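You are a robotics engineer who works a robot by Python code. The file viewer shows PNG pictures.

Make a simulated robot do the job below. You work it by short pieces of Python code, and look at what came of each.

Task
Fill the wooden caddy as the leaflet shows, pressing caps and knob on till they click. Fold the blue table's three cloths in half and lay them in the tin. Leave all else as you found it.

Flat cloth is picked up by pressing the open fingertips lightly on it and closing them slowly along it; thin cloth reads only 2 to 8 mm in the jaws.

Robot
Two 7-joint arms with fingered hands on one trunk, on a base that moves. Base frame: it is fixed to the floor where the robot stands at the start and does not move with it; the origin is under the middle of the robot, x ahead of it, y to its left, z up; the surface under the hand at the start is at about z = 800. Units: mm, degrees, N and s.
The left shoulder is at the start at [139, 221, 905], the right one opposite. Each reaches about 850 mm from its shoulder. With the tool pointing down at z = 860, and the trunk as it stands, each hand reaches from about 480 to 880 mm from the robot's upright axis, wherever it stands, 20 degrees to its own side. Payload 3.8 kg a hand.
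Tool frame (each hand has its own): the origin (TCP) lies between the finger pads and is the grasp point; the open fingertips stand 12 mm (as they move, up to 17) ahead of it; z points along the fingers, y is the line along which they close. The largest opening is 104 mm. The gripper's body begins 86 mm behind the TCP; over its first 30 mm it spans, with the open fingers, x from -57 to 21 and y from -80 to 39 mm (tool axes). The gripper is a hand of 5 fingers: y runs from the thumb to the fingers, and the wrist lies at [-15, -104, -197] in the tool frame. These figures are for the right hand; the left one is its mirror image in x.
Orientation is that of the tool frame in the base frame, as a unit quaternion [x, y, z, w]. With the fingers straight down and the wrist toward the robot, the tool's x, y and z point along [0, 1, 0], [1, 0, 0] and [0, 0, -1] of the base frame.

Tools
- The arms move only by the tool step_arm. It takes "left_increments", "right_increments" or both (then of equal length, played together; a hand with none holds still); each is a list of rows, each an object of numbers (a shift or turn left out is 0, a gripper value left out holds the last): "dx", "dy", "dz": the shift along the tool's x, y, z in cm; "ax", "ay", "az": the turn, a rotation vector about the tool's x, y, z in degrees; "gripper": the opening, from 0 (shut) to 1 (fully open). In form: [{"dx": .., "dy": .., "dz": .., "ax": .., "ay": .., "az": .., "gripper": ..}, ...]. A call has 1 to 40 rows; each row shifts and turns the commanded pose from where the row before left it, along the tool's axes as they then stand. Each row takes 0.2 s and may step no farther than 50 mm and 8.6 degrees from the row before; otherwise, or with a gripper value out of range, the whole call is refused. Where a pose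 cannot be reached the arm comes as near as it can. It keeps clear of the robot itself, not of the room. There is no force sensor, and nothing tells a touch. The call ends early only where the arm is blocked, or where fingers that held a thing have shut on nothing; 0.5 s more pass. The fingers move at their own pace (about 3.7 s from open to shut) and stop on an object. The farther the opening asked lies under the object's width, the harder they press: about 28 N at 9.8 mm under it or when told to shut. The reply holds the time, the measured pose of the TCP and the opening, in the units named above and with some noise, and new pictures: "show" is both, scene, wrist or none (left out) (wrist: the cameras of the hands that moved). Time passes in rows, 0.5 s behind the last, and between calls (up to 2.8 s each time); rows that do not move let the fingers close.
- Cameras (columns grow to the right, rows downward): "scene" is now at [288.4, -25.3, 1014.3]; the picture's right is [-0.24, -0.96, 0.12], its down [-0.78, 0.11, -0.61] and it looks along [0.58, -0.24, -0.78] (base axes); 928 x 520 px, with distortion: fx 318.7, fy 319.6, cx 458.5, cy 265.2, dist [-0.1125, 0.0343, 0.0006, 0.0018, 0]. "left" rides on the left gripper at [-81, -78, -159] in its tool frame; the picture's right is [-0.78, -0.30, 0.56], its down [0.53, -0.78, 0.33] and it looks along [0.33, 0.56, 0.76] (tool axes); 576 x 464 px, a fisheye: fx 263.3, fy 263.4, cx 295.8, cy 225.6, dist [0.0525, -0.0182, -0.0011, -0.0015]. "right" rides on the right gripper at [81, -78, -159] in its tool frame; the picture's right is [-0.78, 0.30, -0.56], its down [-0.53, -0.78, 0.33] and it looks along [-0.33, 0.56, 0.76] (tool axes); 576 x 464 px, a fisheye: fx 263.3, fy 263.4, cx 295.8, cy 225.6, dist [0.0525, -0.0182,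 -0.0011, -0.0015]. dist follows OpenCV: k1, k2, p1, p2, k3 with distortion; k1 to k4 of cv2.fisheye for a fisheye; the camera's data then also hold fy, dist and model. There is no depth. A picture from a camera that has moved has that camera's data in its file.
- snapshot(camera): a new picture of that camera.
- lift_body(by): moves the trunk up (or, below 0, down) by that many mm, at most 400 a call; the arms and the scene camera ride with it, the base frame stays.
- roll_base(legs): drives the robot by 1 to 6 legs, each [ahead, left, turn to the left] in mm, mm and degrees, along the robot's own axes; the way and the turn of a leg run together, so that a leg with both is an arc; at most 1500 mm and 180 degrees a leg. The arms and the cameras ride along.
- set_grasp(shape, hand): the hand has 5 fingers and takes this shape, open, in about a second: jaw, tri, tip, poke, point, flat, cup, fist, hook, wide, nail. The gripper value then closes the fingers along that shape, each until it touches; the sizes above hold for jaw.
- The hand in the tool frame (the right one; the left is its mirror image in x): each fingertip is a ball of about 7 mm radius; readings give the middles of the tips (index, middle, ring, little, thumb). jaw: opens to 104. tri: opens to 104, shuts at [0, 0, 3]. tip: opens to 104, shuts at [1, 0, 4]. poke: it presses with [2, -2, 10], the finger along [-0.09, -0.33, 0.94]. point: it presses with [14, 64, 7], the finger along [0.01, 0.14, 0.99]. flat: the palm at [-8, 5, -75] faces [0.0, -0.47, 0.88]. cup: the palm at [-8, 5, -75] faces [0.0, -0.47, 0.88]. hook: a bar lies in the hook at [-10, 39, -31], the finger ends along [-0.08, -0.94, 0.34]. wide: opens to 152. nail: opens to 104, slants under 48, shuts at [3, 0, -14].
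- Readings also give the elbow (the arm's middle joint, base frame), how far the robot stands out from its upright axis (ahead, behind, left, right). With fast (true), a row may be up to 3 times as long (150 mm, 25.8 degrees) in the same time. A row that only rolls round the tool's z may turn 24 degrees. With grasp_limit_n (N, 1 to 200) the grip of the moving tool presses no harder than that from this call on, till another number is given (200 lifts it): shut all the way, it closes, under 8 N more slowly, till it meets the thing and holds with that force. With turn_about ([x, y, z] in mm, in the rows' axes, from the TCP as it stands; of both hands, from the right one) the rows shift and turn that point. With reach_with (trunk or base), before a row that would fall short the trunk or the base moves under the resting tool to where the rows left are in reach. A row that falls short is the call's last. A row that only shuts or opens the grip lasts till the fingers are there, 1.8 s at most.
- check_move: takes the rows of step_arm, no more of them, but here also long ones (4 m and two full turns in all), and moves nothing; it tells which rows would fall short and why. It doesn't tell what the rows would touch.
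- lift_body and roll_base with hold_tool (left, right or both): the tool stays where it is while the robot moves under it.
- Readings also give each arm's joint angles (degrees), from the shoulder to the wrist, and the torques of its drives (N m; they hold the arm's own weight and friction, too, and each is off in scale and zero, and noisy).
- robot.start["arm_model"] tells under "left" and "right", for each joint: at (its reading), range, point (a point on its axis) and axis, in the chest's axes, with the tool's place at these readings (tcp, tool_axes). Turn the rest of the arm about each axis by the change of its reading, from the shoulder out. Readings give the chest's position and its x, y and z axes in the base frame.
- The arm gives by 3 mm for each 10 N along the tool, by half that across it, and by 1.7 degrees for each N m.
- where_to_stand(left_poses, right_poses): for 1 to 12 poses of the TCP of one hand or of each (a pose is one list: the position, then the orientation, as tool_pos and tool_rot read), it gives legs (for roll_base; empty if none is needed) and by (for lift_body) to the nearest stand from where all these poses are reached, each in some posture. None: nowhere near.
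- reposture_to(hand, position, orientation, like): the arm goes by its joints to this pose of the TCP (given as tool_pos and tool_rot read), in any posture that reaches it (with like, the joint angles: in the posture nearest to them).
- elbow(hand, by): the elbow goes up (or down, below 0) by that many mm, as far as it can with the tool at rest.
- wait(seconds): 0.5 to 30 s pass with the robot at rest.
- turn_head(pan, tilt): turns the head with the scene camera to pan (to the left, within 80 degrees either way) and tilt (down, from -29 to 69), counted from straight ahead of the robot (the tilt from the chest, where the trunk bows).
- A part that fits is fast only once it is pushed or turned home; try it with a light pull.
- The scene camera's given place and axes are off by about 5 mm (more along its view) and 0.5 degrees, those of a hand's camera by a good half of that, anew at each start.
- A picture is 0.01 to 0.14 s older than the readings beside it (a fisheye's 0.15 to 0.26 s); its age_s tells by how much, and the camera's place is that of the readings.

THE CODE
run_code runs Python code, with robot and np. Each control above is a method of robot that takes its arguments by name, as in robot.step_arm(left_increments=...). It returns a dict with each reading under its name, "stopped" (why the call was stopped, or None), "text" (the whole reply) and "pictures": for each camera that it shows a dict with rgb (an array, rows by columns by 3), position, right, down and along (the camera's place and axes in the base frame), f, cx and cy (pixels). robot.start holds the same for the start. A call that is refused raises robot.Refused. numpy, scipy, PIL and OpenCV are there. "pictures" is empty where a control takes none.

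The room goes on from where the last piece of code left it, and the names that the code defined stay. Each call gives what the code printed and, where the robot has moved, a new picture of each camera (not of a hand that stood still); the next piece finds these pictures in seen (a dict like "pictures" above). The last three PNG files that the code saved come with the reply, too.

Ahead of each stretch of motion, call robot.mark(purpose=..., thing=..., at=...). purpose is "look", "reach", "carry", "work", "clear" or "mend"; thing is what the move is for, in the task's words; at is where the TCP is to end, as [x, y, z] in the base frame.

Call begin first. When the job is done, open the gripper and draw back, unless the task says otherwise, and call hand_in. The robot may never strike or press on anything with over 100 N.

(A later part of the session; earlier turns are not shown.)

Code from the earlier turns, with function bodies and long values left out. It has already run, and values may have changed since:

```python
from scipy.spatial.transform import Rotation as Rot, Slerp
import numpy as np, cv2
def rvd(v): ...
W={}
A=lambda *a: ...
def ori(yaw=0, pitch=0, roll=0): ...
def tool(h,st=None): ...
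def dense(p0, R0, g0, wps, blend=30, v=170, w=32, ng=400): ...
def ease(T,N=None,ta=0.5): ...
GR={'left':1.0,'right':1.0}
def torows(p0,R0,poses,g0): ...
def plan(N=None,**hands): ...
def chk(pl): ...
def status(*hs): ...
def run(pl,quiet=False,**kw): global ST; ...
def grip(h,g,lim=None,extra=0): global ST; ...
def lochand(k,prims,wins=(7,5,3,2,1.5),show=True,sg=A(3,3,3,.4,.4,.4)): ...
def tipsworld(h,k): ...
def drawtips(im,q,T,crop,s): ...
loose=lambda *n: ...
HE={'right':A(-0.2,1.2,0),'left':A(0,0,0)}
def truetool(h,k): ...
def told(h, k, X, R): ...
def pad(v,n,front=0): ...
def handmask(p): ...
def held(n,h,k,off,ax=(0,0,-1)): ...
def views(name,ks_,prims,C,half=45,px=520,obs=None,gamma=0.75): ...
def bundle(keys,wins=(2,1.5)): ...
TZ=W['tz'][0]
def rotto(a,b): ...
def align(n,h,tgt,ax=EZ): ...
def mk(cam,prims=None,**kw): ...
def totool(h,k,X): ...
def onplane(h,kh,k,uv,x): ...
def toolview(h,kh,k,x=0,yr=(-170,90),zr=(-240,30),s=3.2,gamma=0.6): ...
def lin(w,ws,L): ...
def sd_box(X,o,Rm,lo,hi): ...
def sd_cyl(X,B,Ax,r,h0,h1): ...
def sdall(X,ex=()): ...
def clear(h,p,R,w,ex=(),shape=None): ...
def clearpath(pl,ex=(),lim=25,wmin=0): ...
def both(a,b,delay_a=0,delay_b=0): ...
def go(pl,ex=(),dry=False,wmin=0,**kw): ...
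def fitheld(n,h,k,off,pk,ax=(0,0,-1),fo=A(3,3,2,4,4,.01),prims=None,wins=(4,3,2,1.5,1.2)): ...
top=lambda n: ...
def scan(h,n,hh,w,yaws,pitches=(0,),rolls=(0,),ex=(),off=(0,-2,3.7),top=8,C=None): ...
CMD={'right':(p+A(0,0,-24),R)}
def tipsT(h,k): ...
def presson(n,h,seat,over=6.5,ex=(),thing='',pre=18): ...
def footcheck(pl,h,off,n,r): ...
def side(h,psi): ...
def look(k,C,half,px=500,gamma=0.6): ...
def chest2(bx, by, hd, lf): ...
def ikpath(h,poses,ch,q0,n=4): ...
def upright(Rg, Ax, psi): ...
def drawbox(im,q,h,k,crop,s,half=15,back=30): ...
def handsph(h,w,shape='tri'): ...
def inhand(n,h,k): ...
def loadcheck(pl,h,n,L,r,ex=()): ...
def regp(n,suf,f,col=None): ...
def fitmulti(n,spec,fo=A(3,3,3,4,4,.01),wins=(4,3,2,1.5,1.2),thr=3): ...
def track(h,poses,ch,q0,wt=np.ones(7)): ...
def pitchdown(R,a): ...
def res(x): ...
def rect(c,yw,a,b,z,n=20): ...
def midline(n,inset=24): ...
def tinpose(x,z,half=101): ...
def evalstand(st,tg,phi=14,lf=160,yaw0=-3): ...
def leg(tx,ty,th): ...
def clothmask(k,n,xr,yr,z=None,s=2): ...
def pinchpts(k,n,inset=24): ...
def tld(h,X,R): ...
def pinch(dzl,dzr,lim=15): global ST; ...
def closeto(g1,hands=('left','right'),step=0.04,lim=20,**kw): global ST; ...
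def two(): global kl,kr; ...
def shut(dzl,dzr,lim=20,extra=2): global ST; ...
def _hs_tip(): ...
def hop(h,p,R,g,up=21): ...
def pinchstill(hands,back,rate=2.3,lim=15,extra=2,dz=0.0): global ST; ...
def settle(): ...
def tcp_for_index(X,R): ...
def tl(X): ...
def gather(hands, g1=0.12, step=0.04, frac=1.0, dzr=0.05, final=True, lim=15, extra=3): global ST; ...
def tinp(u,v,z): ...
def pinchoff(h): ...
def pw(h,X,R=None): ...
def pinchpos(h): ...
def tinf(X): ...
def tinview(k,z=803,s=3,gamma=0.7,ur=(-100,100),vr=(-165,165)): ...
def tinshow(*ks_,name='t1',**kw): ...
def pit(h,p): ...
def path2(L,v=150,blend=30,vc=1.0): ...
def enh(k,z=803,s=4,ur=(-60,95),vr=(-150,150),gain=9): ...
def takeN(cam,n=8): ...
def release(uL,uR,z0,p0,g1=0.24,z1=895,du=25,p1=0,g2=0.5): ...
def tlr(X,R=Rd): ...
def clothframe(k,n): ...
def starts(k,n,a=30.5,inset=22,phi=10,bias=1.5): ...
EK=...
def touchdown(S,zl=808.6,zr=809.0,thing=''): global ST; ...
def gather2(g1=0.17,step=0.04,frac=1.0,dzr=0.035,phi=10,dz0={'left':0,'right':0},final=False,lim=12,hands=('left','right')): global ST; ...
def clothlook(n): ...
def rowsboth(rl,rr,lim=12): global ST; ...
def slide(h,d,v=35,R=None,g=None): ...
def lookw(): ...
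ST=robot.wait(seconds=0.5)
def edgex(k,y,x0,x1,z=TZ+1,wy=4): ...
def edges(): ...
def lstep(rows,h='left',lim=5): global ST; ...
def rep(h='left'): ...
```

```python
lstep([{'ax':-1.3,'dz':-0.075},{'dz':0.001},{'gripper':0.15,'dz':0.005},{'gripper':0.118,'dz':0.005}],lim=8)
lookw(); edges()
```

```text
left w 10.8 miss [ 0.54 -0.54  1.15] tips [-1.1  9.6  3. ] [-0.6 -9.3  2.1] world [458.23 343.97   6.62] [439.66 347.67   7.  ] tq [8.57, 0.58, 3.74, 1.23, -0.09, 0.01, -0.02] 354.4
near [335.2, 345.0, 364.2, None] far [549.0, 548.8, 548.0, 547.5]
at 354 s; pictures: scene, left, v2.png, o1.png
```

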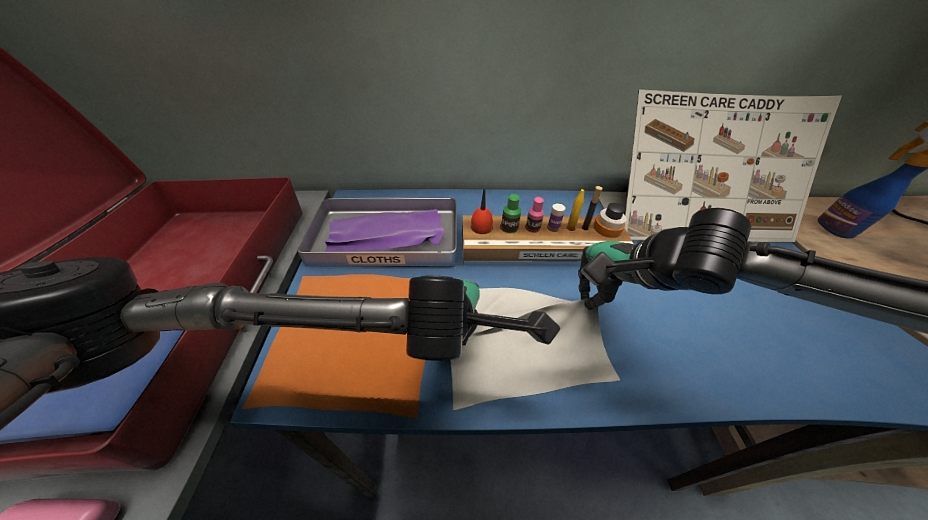

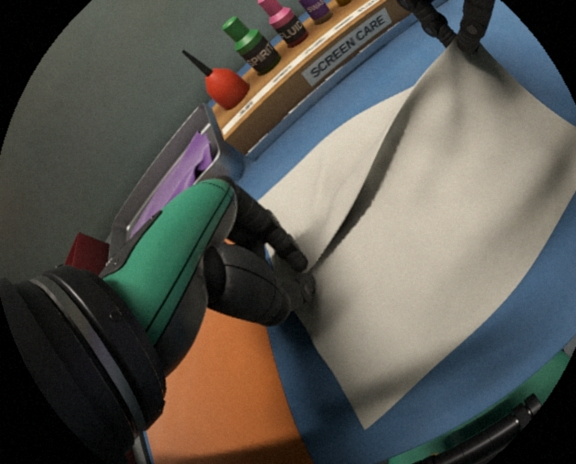

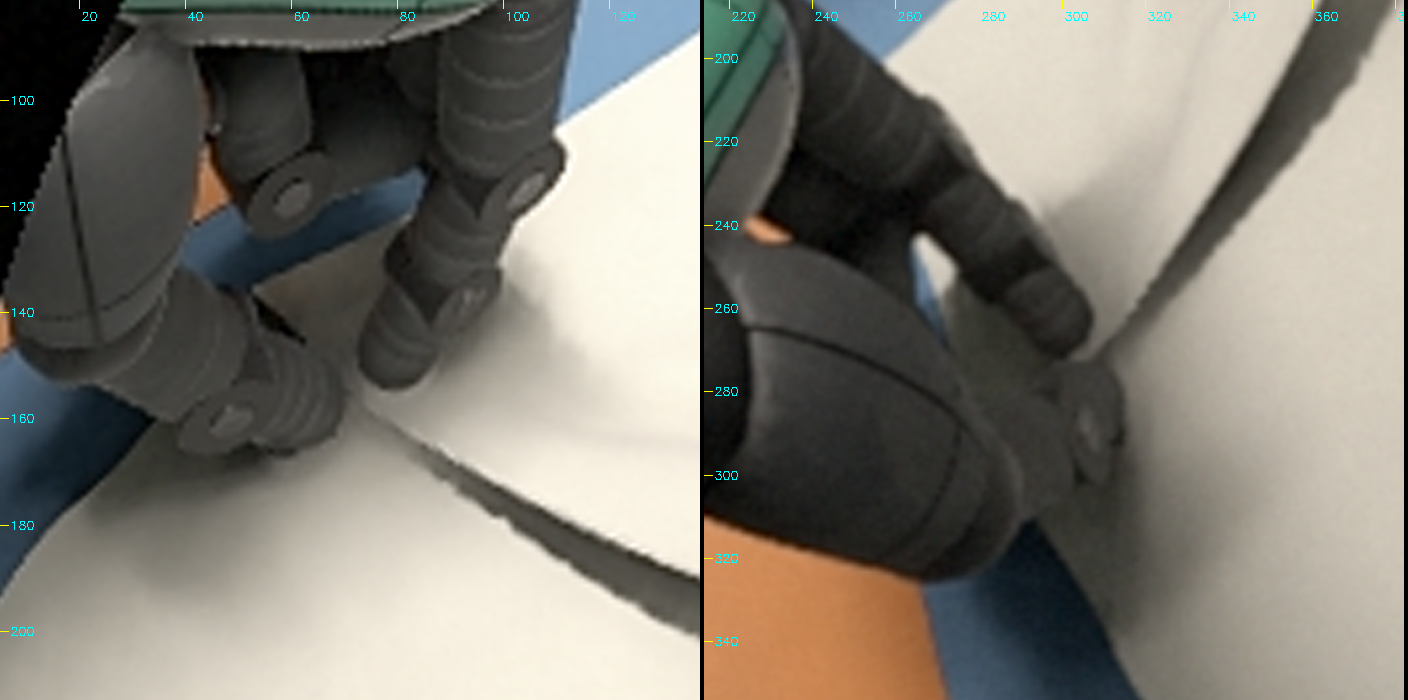

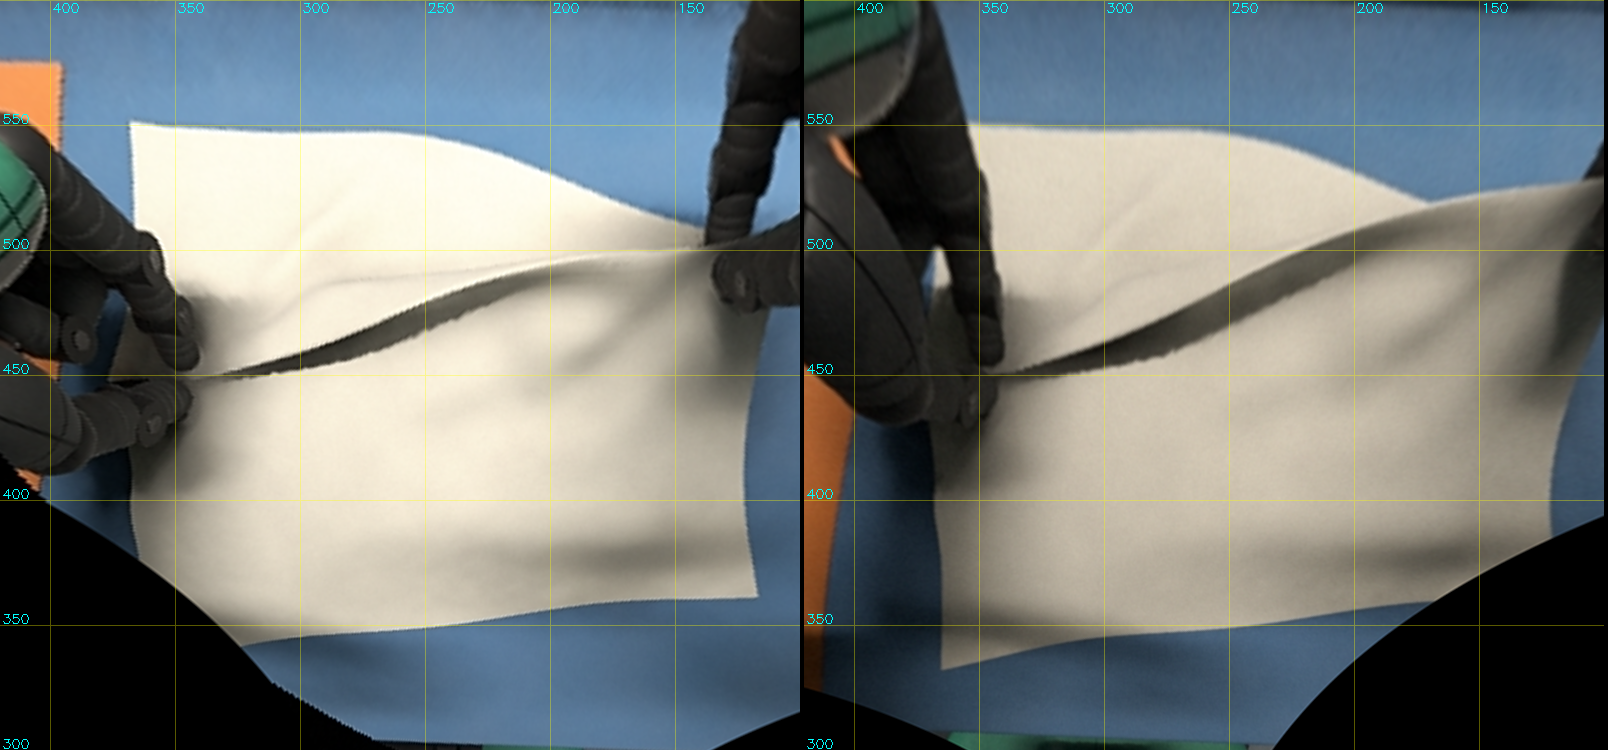

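```python
lstep([{'gripper':0.0,'dz':-0.02}]+[{'dz':0.0001}]*4,lim=12)
T=np.array(ST['left_fingertips']); gap=np.linalg.norm(T[0]-T[4]); print('gap',gap)
if gap>11.5:
    robot.mark(purpose="carry", thing="white cloth", at=(CMD['left'][0]+A(8,0,40)).round().tolist())
    slide('left',(8,0,40),v=45)
    T=np.array(ST['left_fingertips']); print('gap',np.linalg.norm(T[0]-T[4]))
lookw()
```

```text
left w 4.5 miss [ 0.75 -0.84  1.85] tips [-0.4  7.3  3.3] [-1.  -5.5  1.8] world [456.3  344.75   7.19] [443.55 346.33   8.29] tq [7.94, 0.62, 2.85, 1.27, 0.33, -0.11, -0.06] 355.7
gap 12.901550294441362
  left 8 rows; near: {}
  hand-hand (74, 7)
STOPPED clock: 357.4
left_tool_pos: [457.2, 347.4, 844.5]
left_tool_rot: [0.765, 0.644, 0.014, 0.008]
left_width: 0.0
left_shape: tip
left_fingertips: [[-2.0, 2.6, 4.1], [9.3, -4.1, -50.5], [25.2, -7.4, -58.6], [36.3, -8.8, -64.5], [1.3, -7.0, 3.7]]
left_joint angles: [84.6, 30.5, -87.7, 122.9, 36.5, -88.8, 83.6]
left_joint torques: [10.47, -0.95, 6.36, 1.22, -0.7, 0.11, -0.01]
left_elbow: [345.0, 708.1, 1031.9]
right_tool_pos: [468.8, 147.2, 850.0]
right_tool_rot: [0.663, 0.748, -0.006, -0.006]
right_width: 8.0
right_shape: tip
right_fingertips: [[0.7, 7.1, 2.5], [-8.3, -1.8, -59.1], [-26.8, -4.9, -6
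  left miss [-0.55 -0.54 -4.95] [ 0.29 -0.06  0.1 ]
  left [457.2 347.4 844.5] w 0.0 q [84.6, 30.5, -87.7, 122.9, 36.5, -88.8, 83.6] elb [345.0, 708.1, 1031.9]
  t 357.4 stopped stopped in row 7 (left hand): the held thing left the tool; the commanded pose is now the measured one chest [37.0, 376.1, 1112.9]
[[-2.0, 2.6, 4.1], [1.3, -7.0, 3.7]]
gap 10.159232254457025
at 358 s; pictures: scene, left, v2.png, o1.png
```

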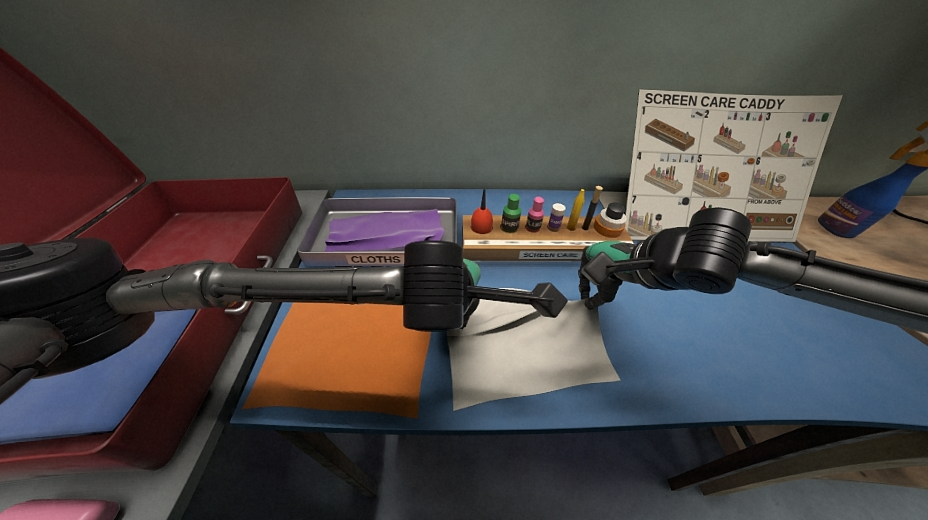

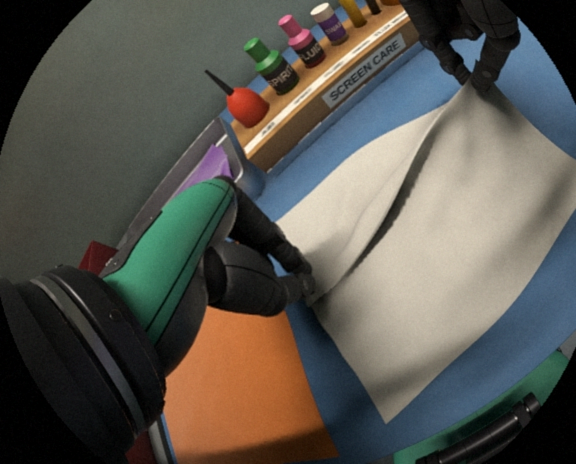

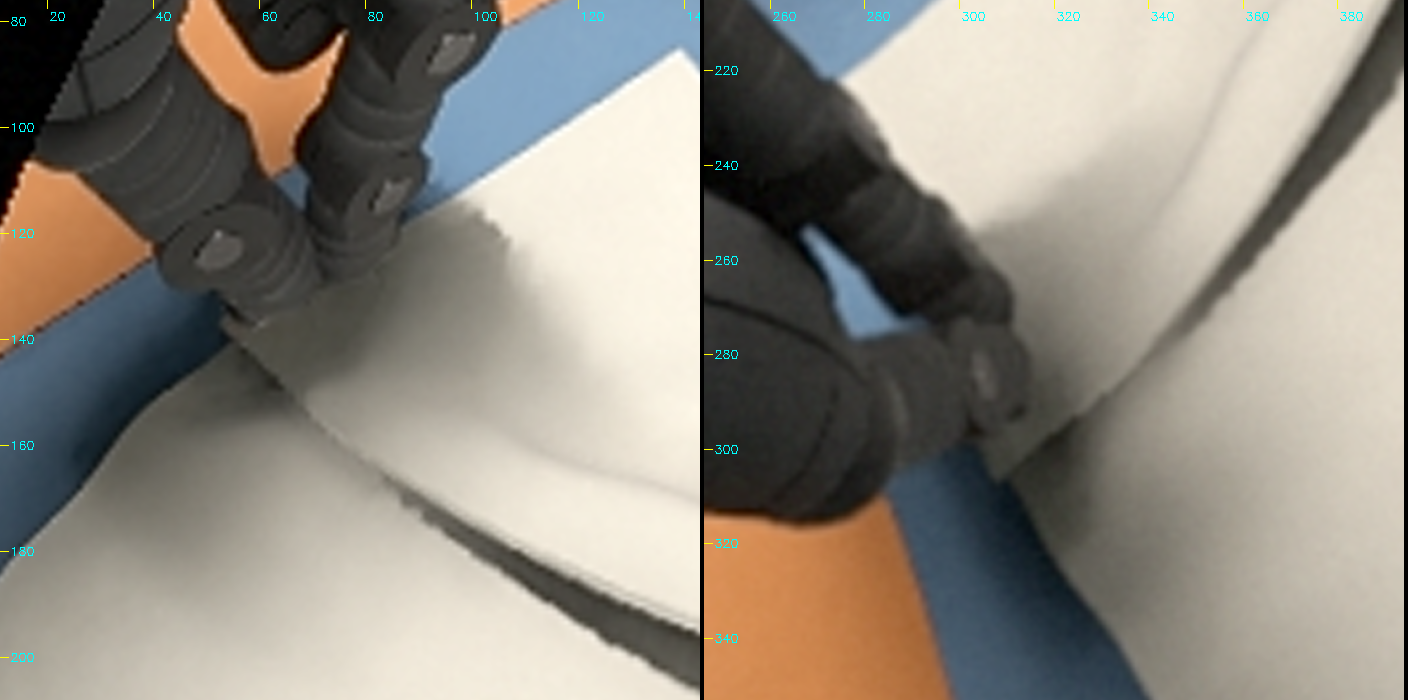

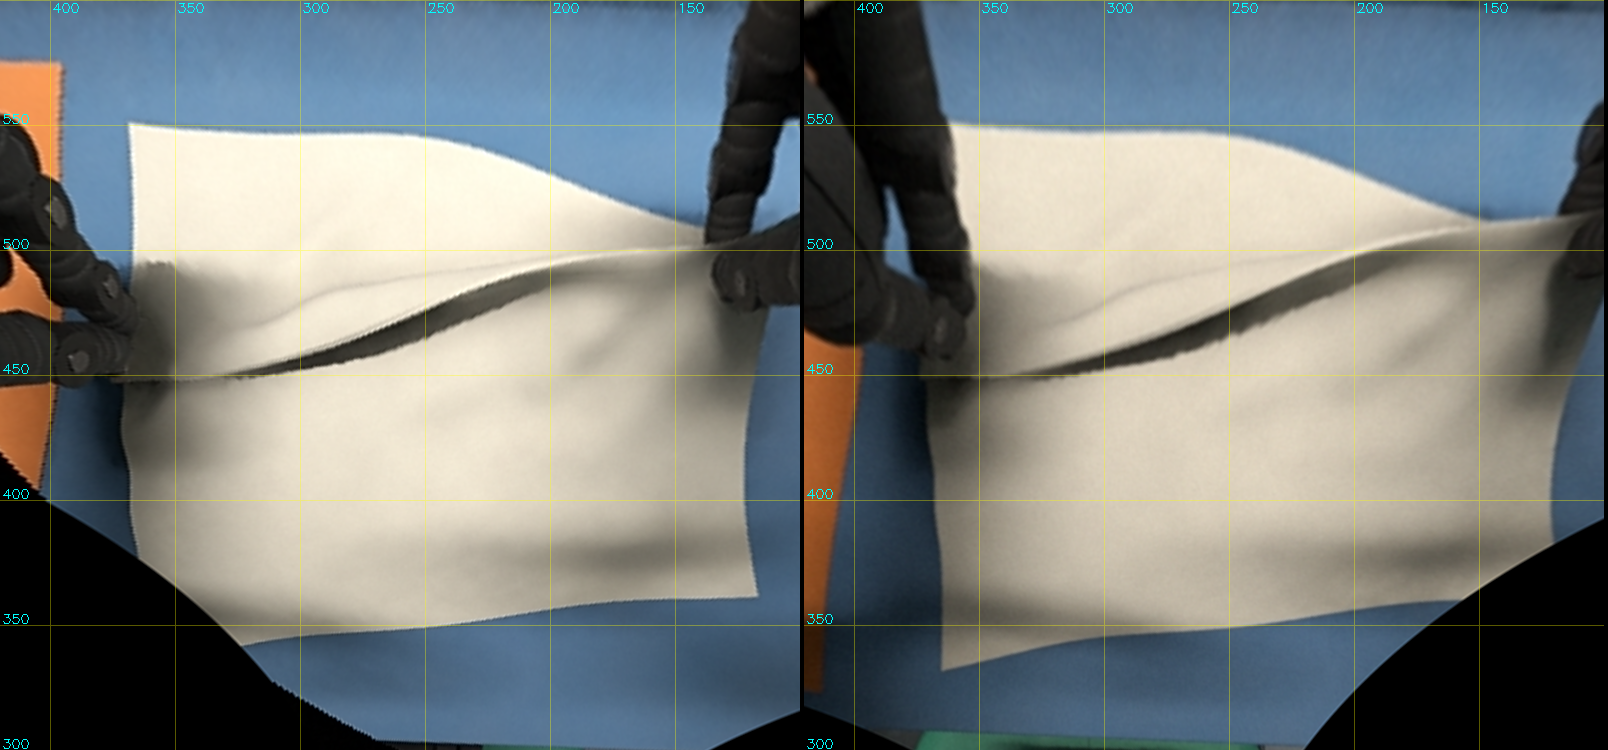

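```python
h='left'; pc,Rc=CMD[h]; GR[h]=0.0
IX=A(0,33.4,4.0); TH=A(0,-33.9,3.2)
Ra=ori(-10,-4); Rb=ori(-10,3)
pa,Ra_=told(h,EK[h],A(477,341,TZ+5.6)-Ra@IX,Ra)
pb=pa+A(14,1,0)
pt,Rb_=told(h,EK[h],A(422,351,TZ+6.9)-Rb@TH,Rb)
print(pa,pb,pt)
pl=plan(left=dict(wps=[(pa+A(0,0,22),Ra_,0.5),(pa+A(0,0,5),Ra_,0.5),(pa,Ra_,0.5),(pb,Ra_,0.5)],blend=[6,2,0],v=[60,50,15,22],start=CMD[h]))
robot.mark(purpose="mend", thing="white cloth", at=pb.round().tolist())
ok=go(pl,ex=('table',),grasp_limit_n=5); CMD[h]=(pb,Ra_) if ok else tool(h)
rep(); lookw(); edges()
```

```text
[446.16 347.42 812.98] [460.16 348.42 812.98] [456.55 345.89 812.89]
  left 18 rows; near: {}
  hand-hand (50, 3)
  left miss [-0.36 -0.32  0.62] [-0.25  0.1   0.09]
  left [459.8 348.1 813.6] w 52.1 q [81.6, 30.0, -87.5, 118.0, 39.2, -85.7, 80.6] elb [342.1, 706.1, 1019.0]
  t 361.8 stopped None chest [36.8, 376.1, 1112.9]
left w 52.1 miss [-0.36 -0.32  0.62] tips [-0.6 33.   4.4] [  0.2 -34.3   2.9] world [490.12 341.18   5.82] [424.23 353.53  12.08] tq [10.32, 1.08, 5.96, 1.4, -0.8, 0.13, 0.04] 361.8
near [335.0, 345.0, 364.2, None] far [552.2, 549.8, 551.8, 549.5]
at 362 s; pictures: scene, left, v2.png, o1.png
```

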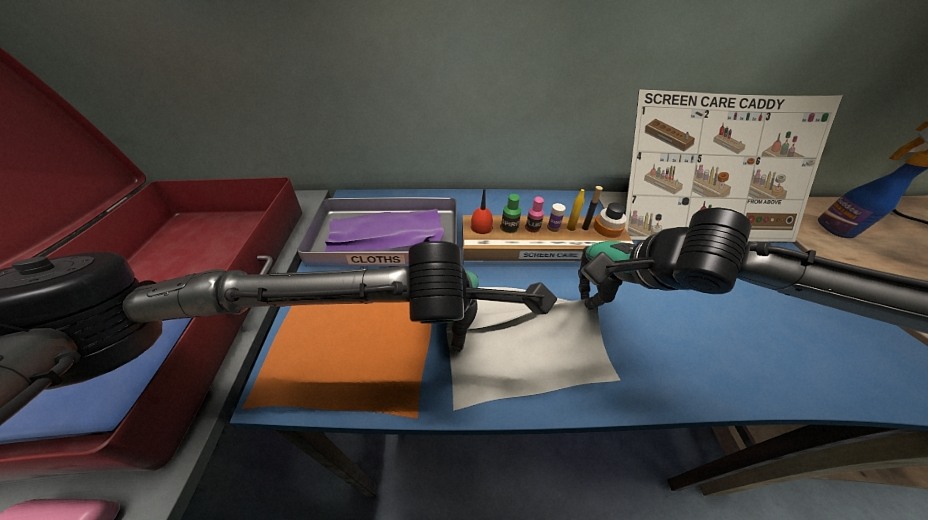

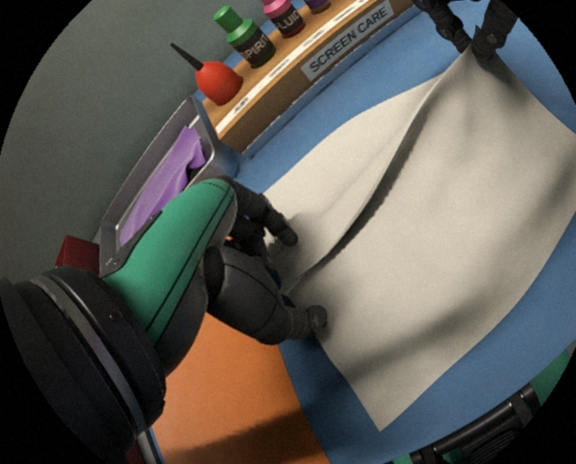

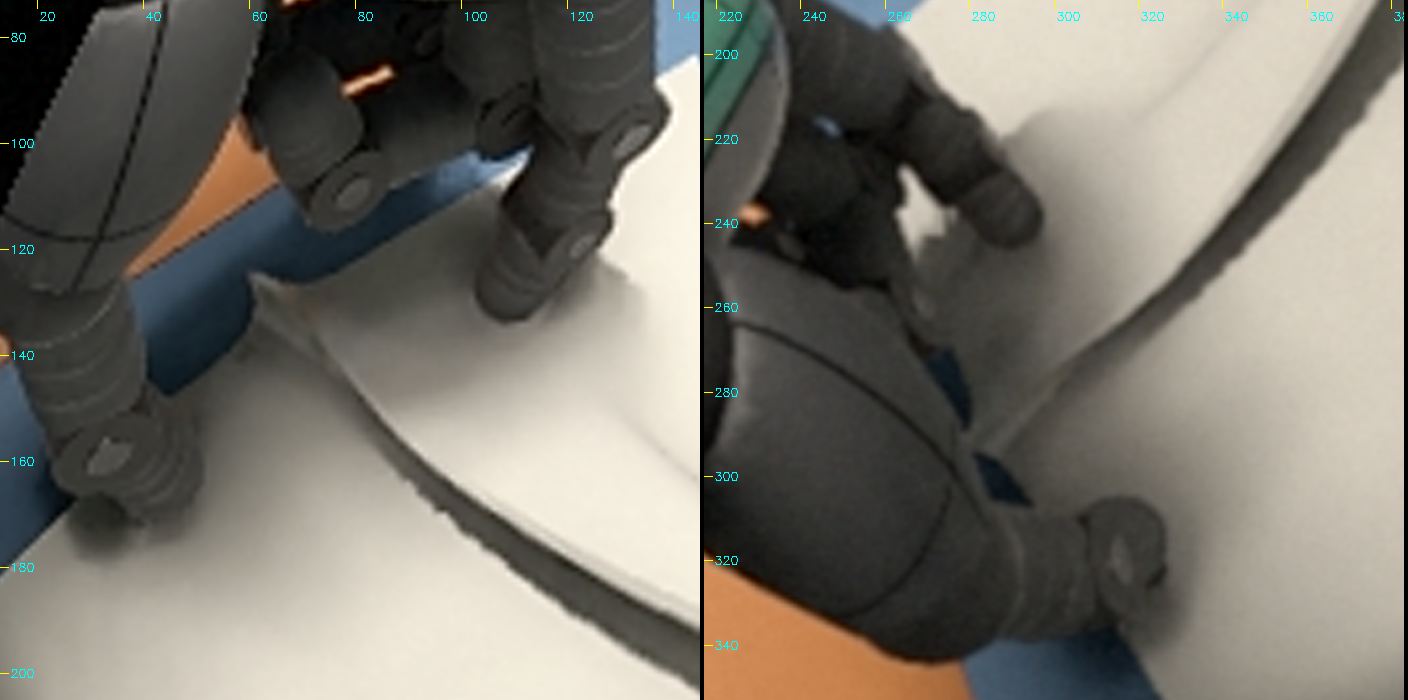

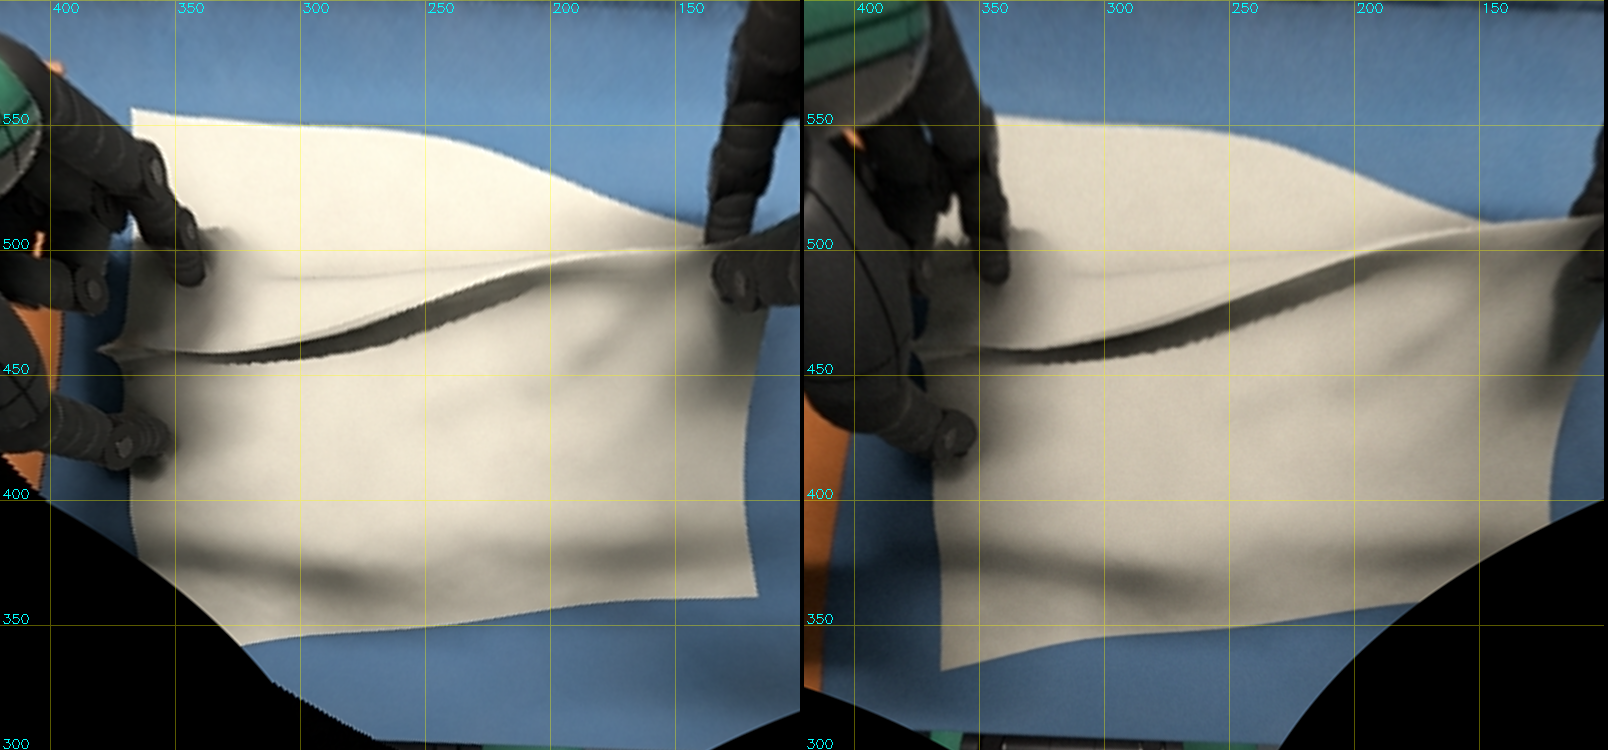

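```python
h='left'; pc,Rc=CMD[h]
pt,Rb_=told(h,EK[h],A(423,351,TZ+6.5)-Rb@A(0,-34.3,2.9),Rb)
pe=pt+A(27,-1,-0.3)
pl=plan(left=dict(wps=[(pt+A(1,0,3),Rb_,0.5),(pt,Rb_,0.5),(pe,Rb_,0.5)],blend=[1,0],v=[20,12,28],start=CMD[h]))
robot.mark(purpose="mend", thing="white cloth", at=pe.round().tolist())
ok=go(pl,ex=('table',),grasp_limit_n=5); CMD[h]=(pe,Rb_) if ok else tool(h)
rep(); lookw(); edges()
```

```text
left 10 rows; near: {}
  hand-hand (76, 0)
  left miss [-0.16  0.09  0.39] [0.06 0.41 0.1 ]
  left [484.8 344.9 812.3] w 50.8 q [82.0, 29.8, -89.8, 116.7, 31.8, -82.9, 82.2] elb [342.0, 704.9, 1018.9]
  t 364.2 stopped None chest [36.8, 376.1, 1112.9]
left w 50.8 miss [-0.16  0.09  0.39] tips [-0.6 33.   4.4] [ -0.2 -31.9   2.4] world [515.98 337.87   8.37] [452.09 349.43   7.44] tq [9.89, 0.8, 5.6, 1.05, -1.03, 0.3, 0.06] 364.2
near [358.0, 306.8, 364.8, 313.5] far [552.8, 550.2, 552.0, 549.8]
at 364 s; pictures: scene, left, v2.png, o1.png
```

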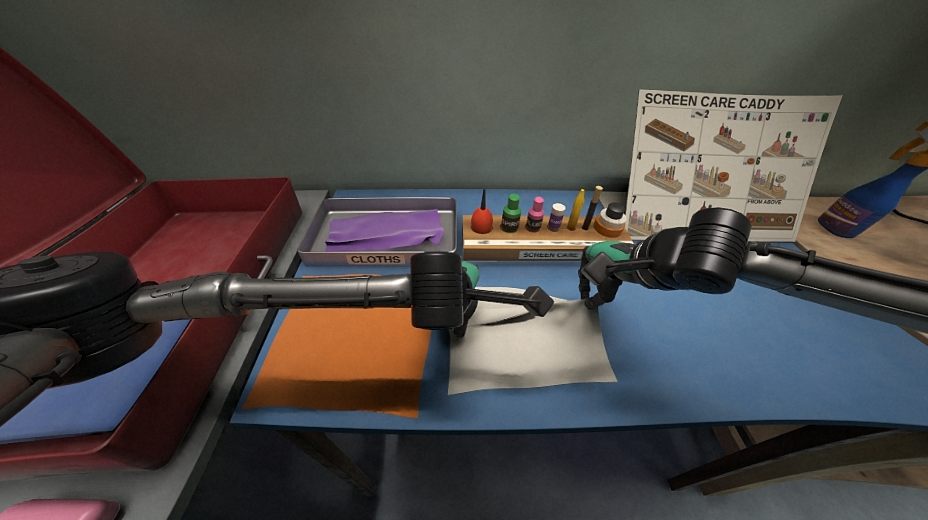

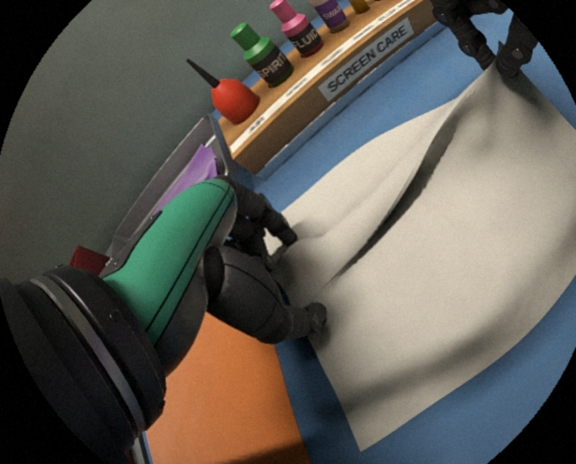

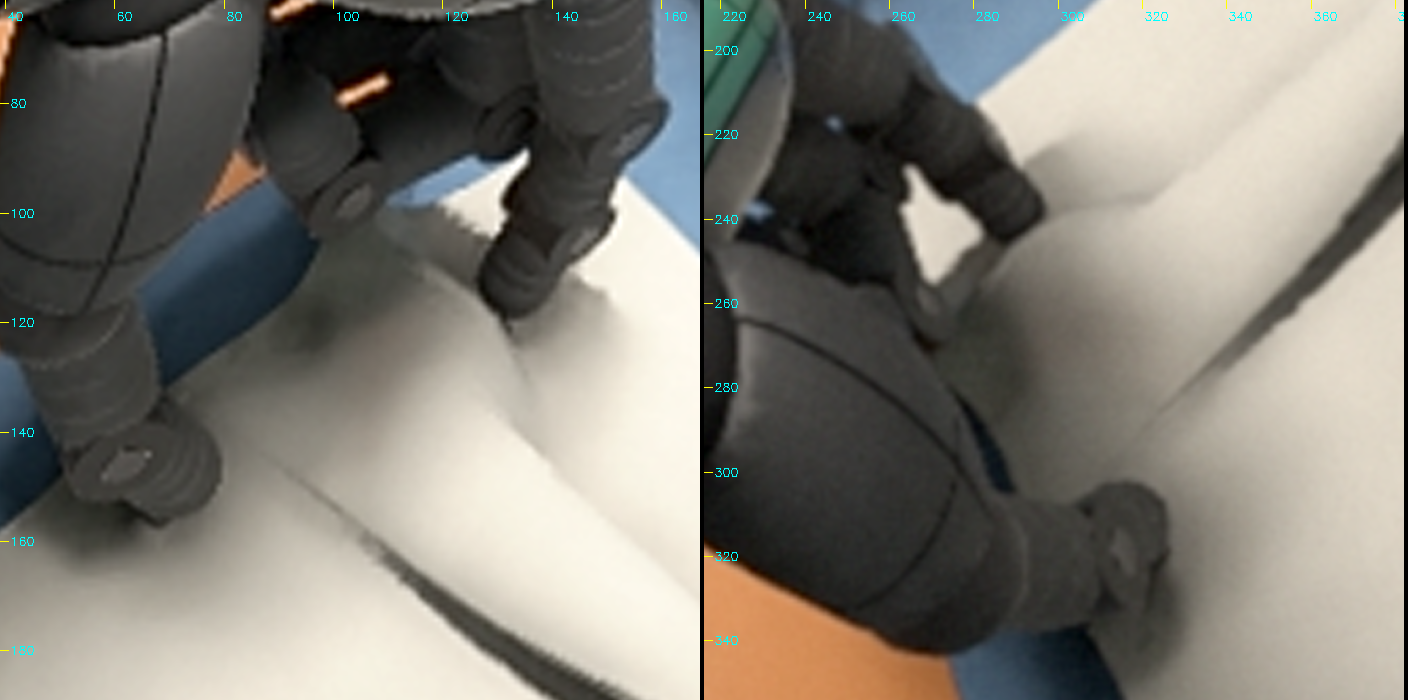

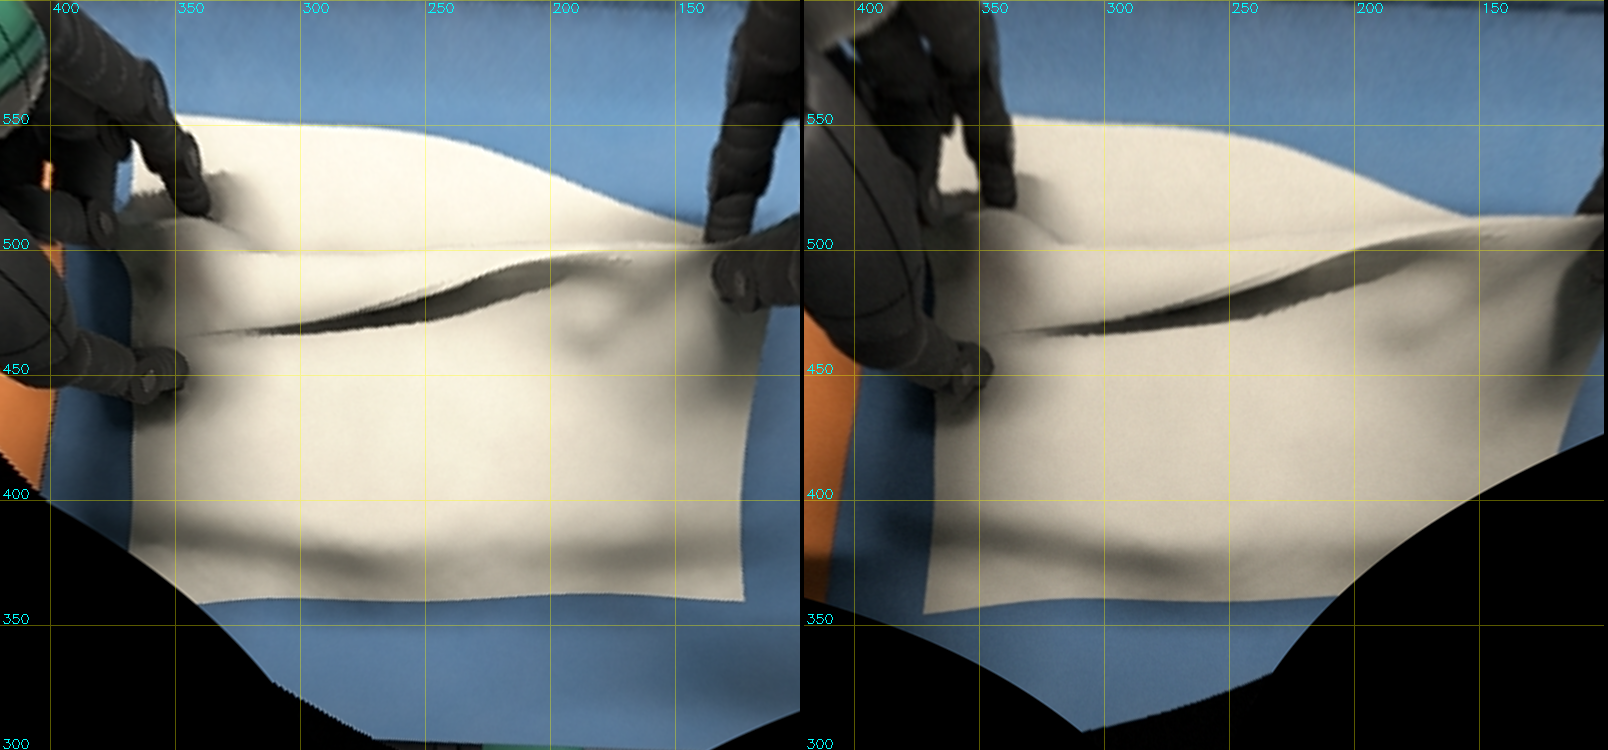

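```python
h='left'; pc,Rc=CMD[h]
pe=pc+A(-34,3,-1.2)
pl=plan(left=dict(wps=[(pc+A(-7,0.6,-1.1),Rc,0.44),(pe,Rc,0.32)],blend=2,v=[20,30],start=CMD[h]))
robot.mark(purpose="mend", thing="white cloth", at=pe.round().tolist())
ok=go(pl,ex=('table',),grasp_limit_n=5); CMD[h]=(pe,Rc) if ok else tool(h)
rep(); lookw(); edges()
```

```text
left 9 rows; near: {}
  hand-hand (59, 3)
  left miss [ 1.34 -0.31  0.79] [-0.05  0.17  0.26]
  left [452.3 347.5 811.5] w 35.7 q [81.7, 30.8, -91.5, 122.9, 29.9, -86.5, 86.3] elb [340.1, 710.0, 1016.9]
  t 366.6 stopped None chest [37.3, 376.1, 1112.4]
left w 35.7 miss [ 1.34 -0.31  0.79] tips [-0.1 23.7  4.7] [ -0.4 -22.3   2.4] world [474.46 342.62   6.96] [429.02 350.11   6.98] tq [8.71, -1.11, 4.11, 1.85, 0.2, 0.05, -0.07] 366.6
near [356.0, 360.2, 364.8, 314.2] far [521.5, 530.0, 520.5, 529.0]
at 367 s; pictures: scene, left, v2.png, o1.png
```

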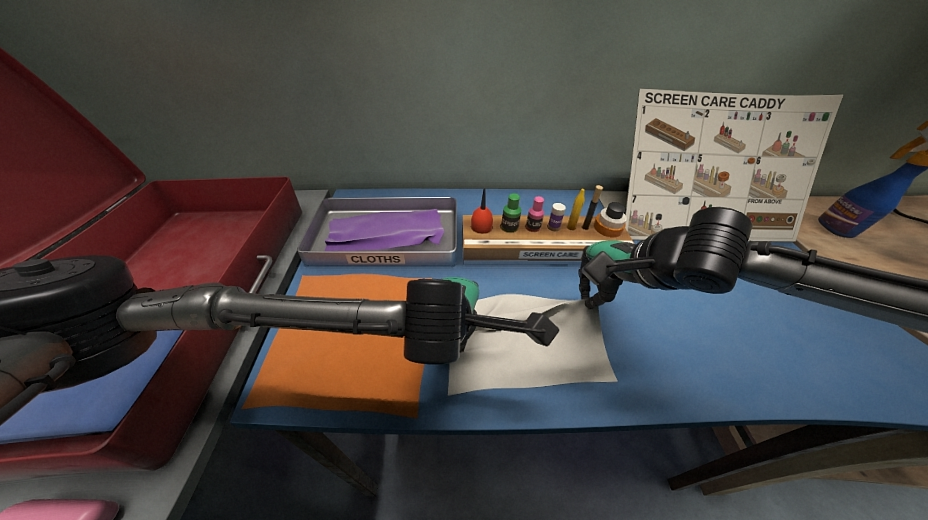

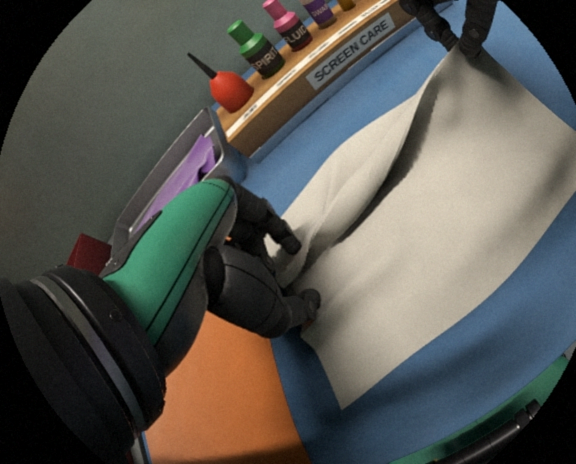

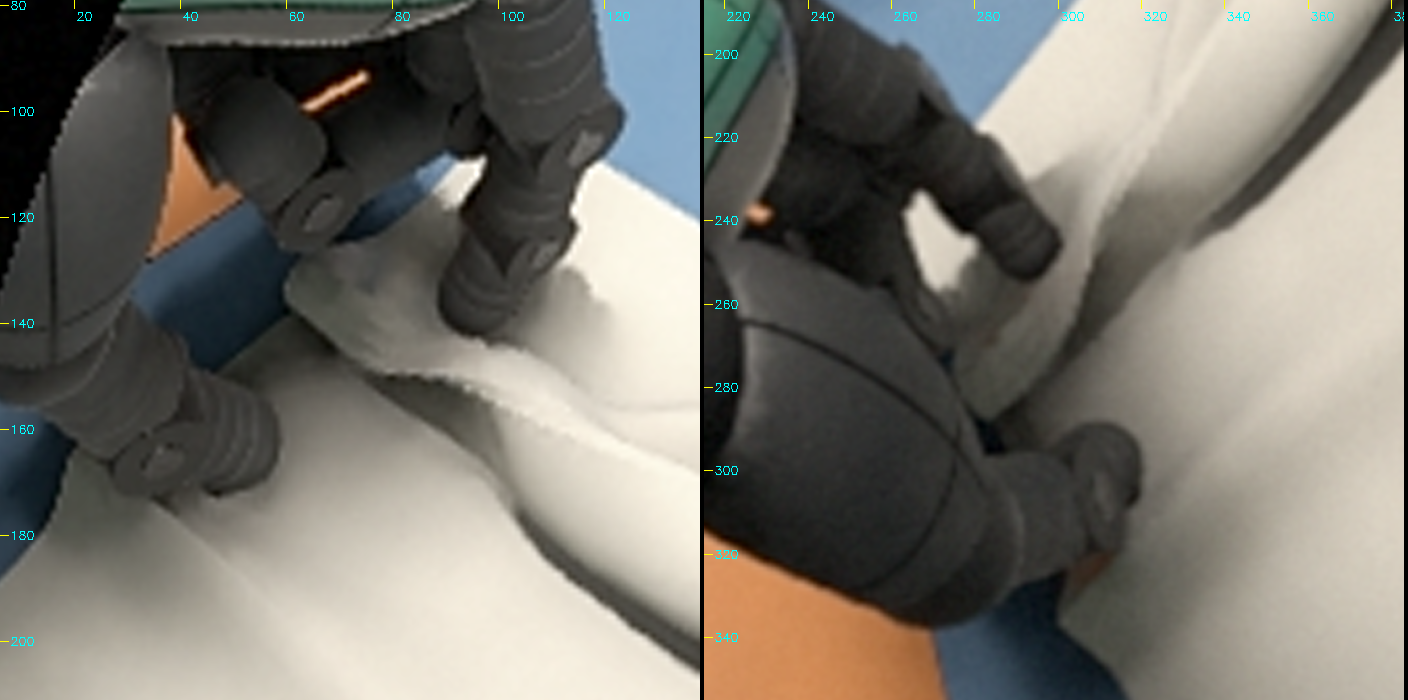

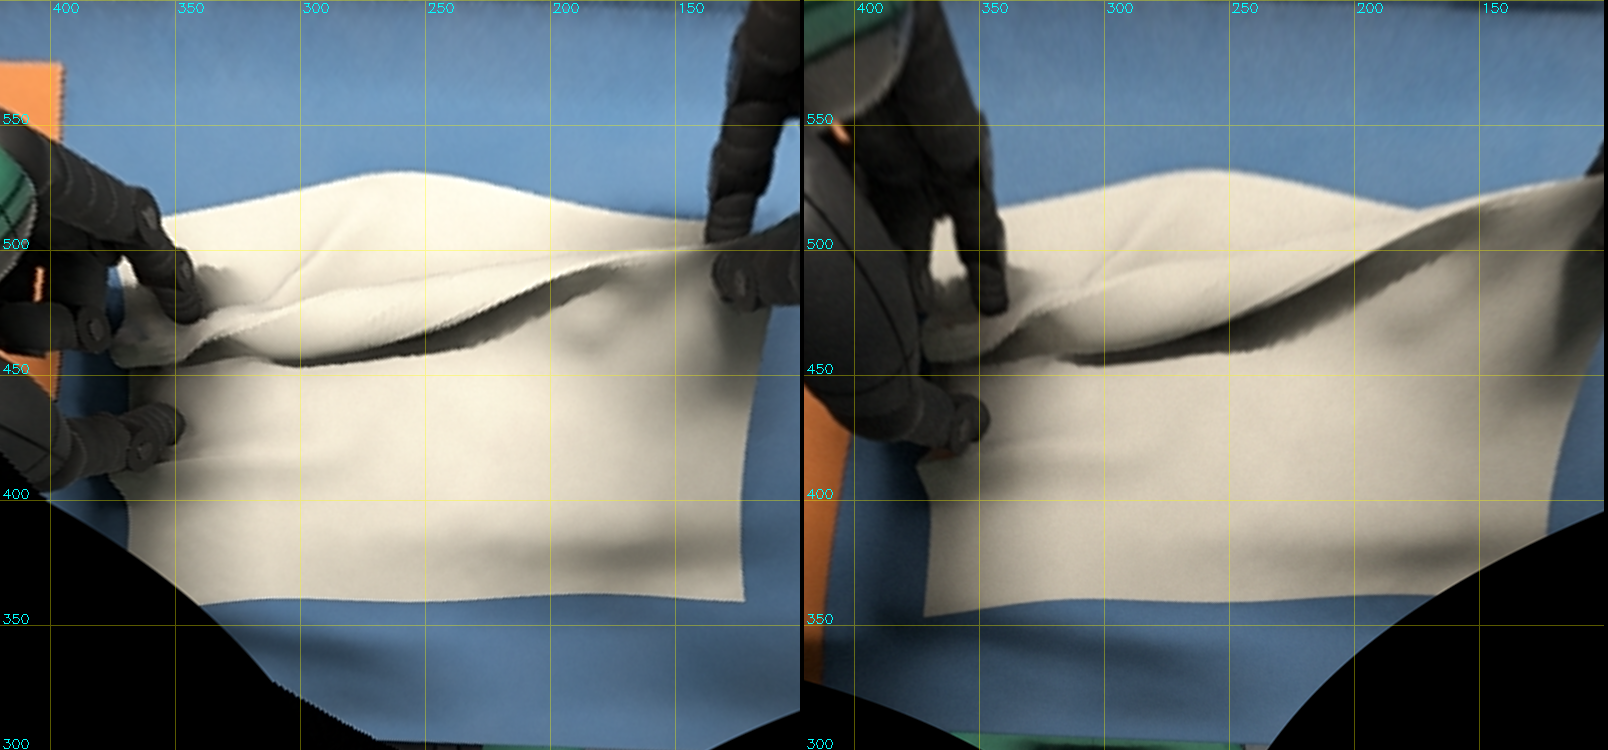

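```python
h='left'; pc,Rc=CMD[h]
Ra=ori(-10,-1.0); Rb=ori(-8,-2.0)
p1,R1=told(h,EK[h],A(475,342.5,TZ+5.7)-Ra@A(0,23.7,4.6),Ra)
p2,R2=told(h,EK[h],A(536,339,TZ+5.6)-Rb@A(0,51,3.7),Rb)
print(pc,p1,p2)
pl=plan(left=dict(wps=[(p1,R1,0.32),(p2,R2,0.85)],blend=0,v=[8,20],start=CMD[h]))
robot.mark(purpose="mend", thing="white cloth", at=p2.round().tolist())
ok=go(pl,ex=('table',),grasp_limit_n=5); CMD[h]=(p2,R2) if ok else tool(h)
rep(); lookw(); edges()
```

```text
[450.96 347.81 810.71] [453.3  347.31 811.76] [487.2  346.77 812.13]
  left 13 rows; near: {}
  hand-hand (50, 8)
  left miss [ 0.2   0.53 -0.13] [-0.18  0.31  0.2 ]
  left [487.4 347.3 812. ] w 87.5 q [82.1, 28.9, -87.5, 113.7, 37.8, -84.1, 80.5] elb [344.9, 701.0, 1019.1]
  t 369.7 stopped None chest [37.2, 376.2, 1112.2]
left w 87.5 miss [ 0.2   0.53 -0.13] tips [ 1.3 52.3  4.2] [  0.2 -52.    4. ] world [537.63 340.8    4.67] [434.23 353.86   9.02] tq [10.53, 0.11, 6.41, 1.27, -0.61, 0.26, 0.02] 369.7
near [357.0, 359.8, 364.8, None] far [544.8, 535.0, 545.2, 535.2]
at 371 s; pictures: scene, left, v2.png, o1.png
```

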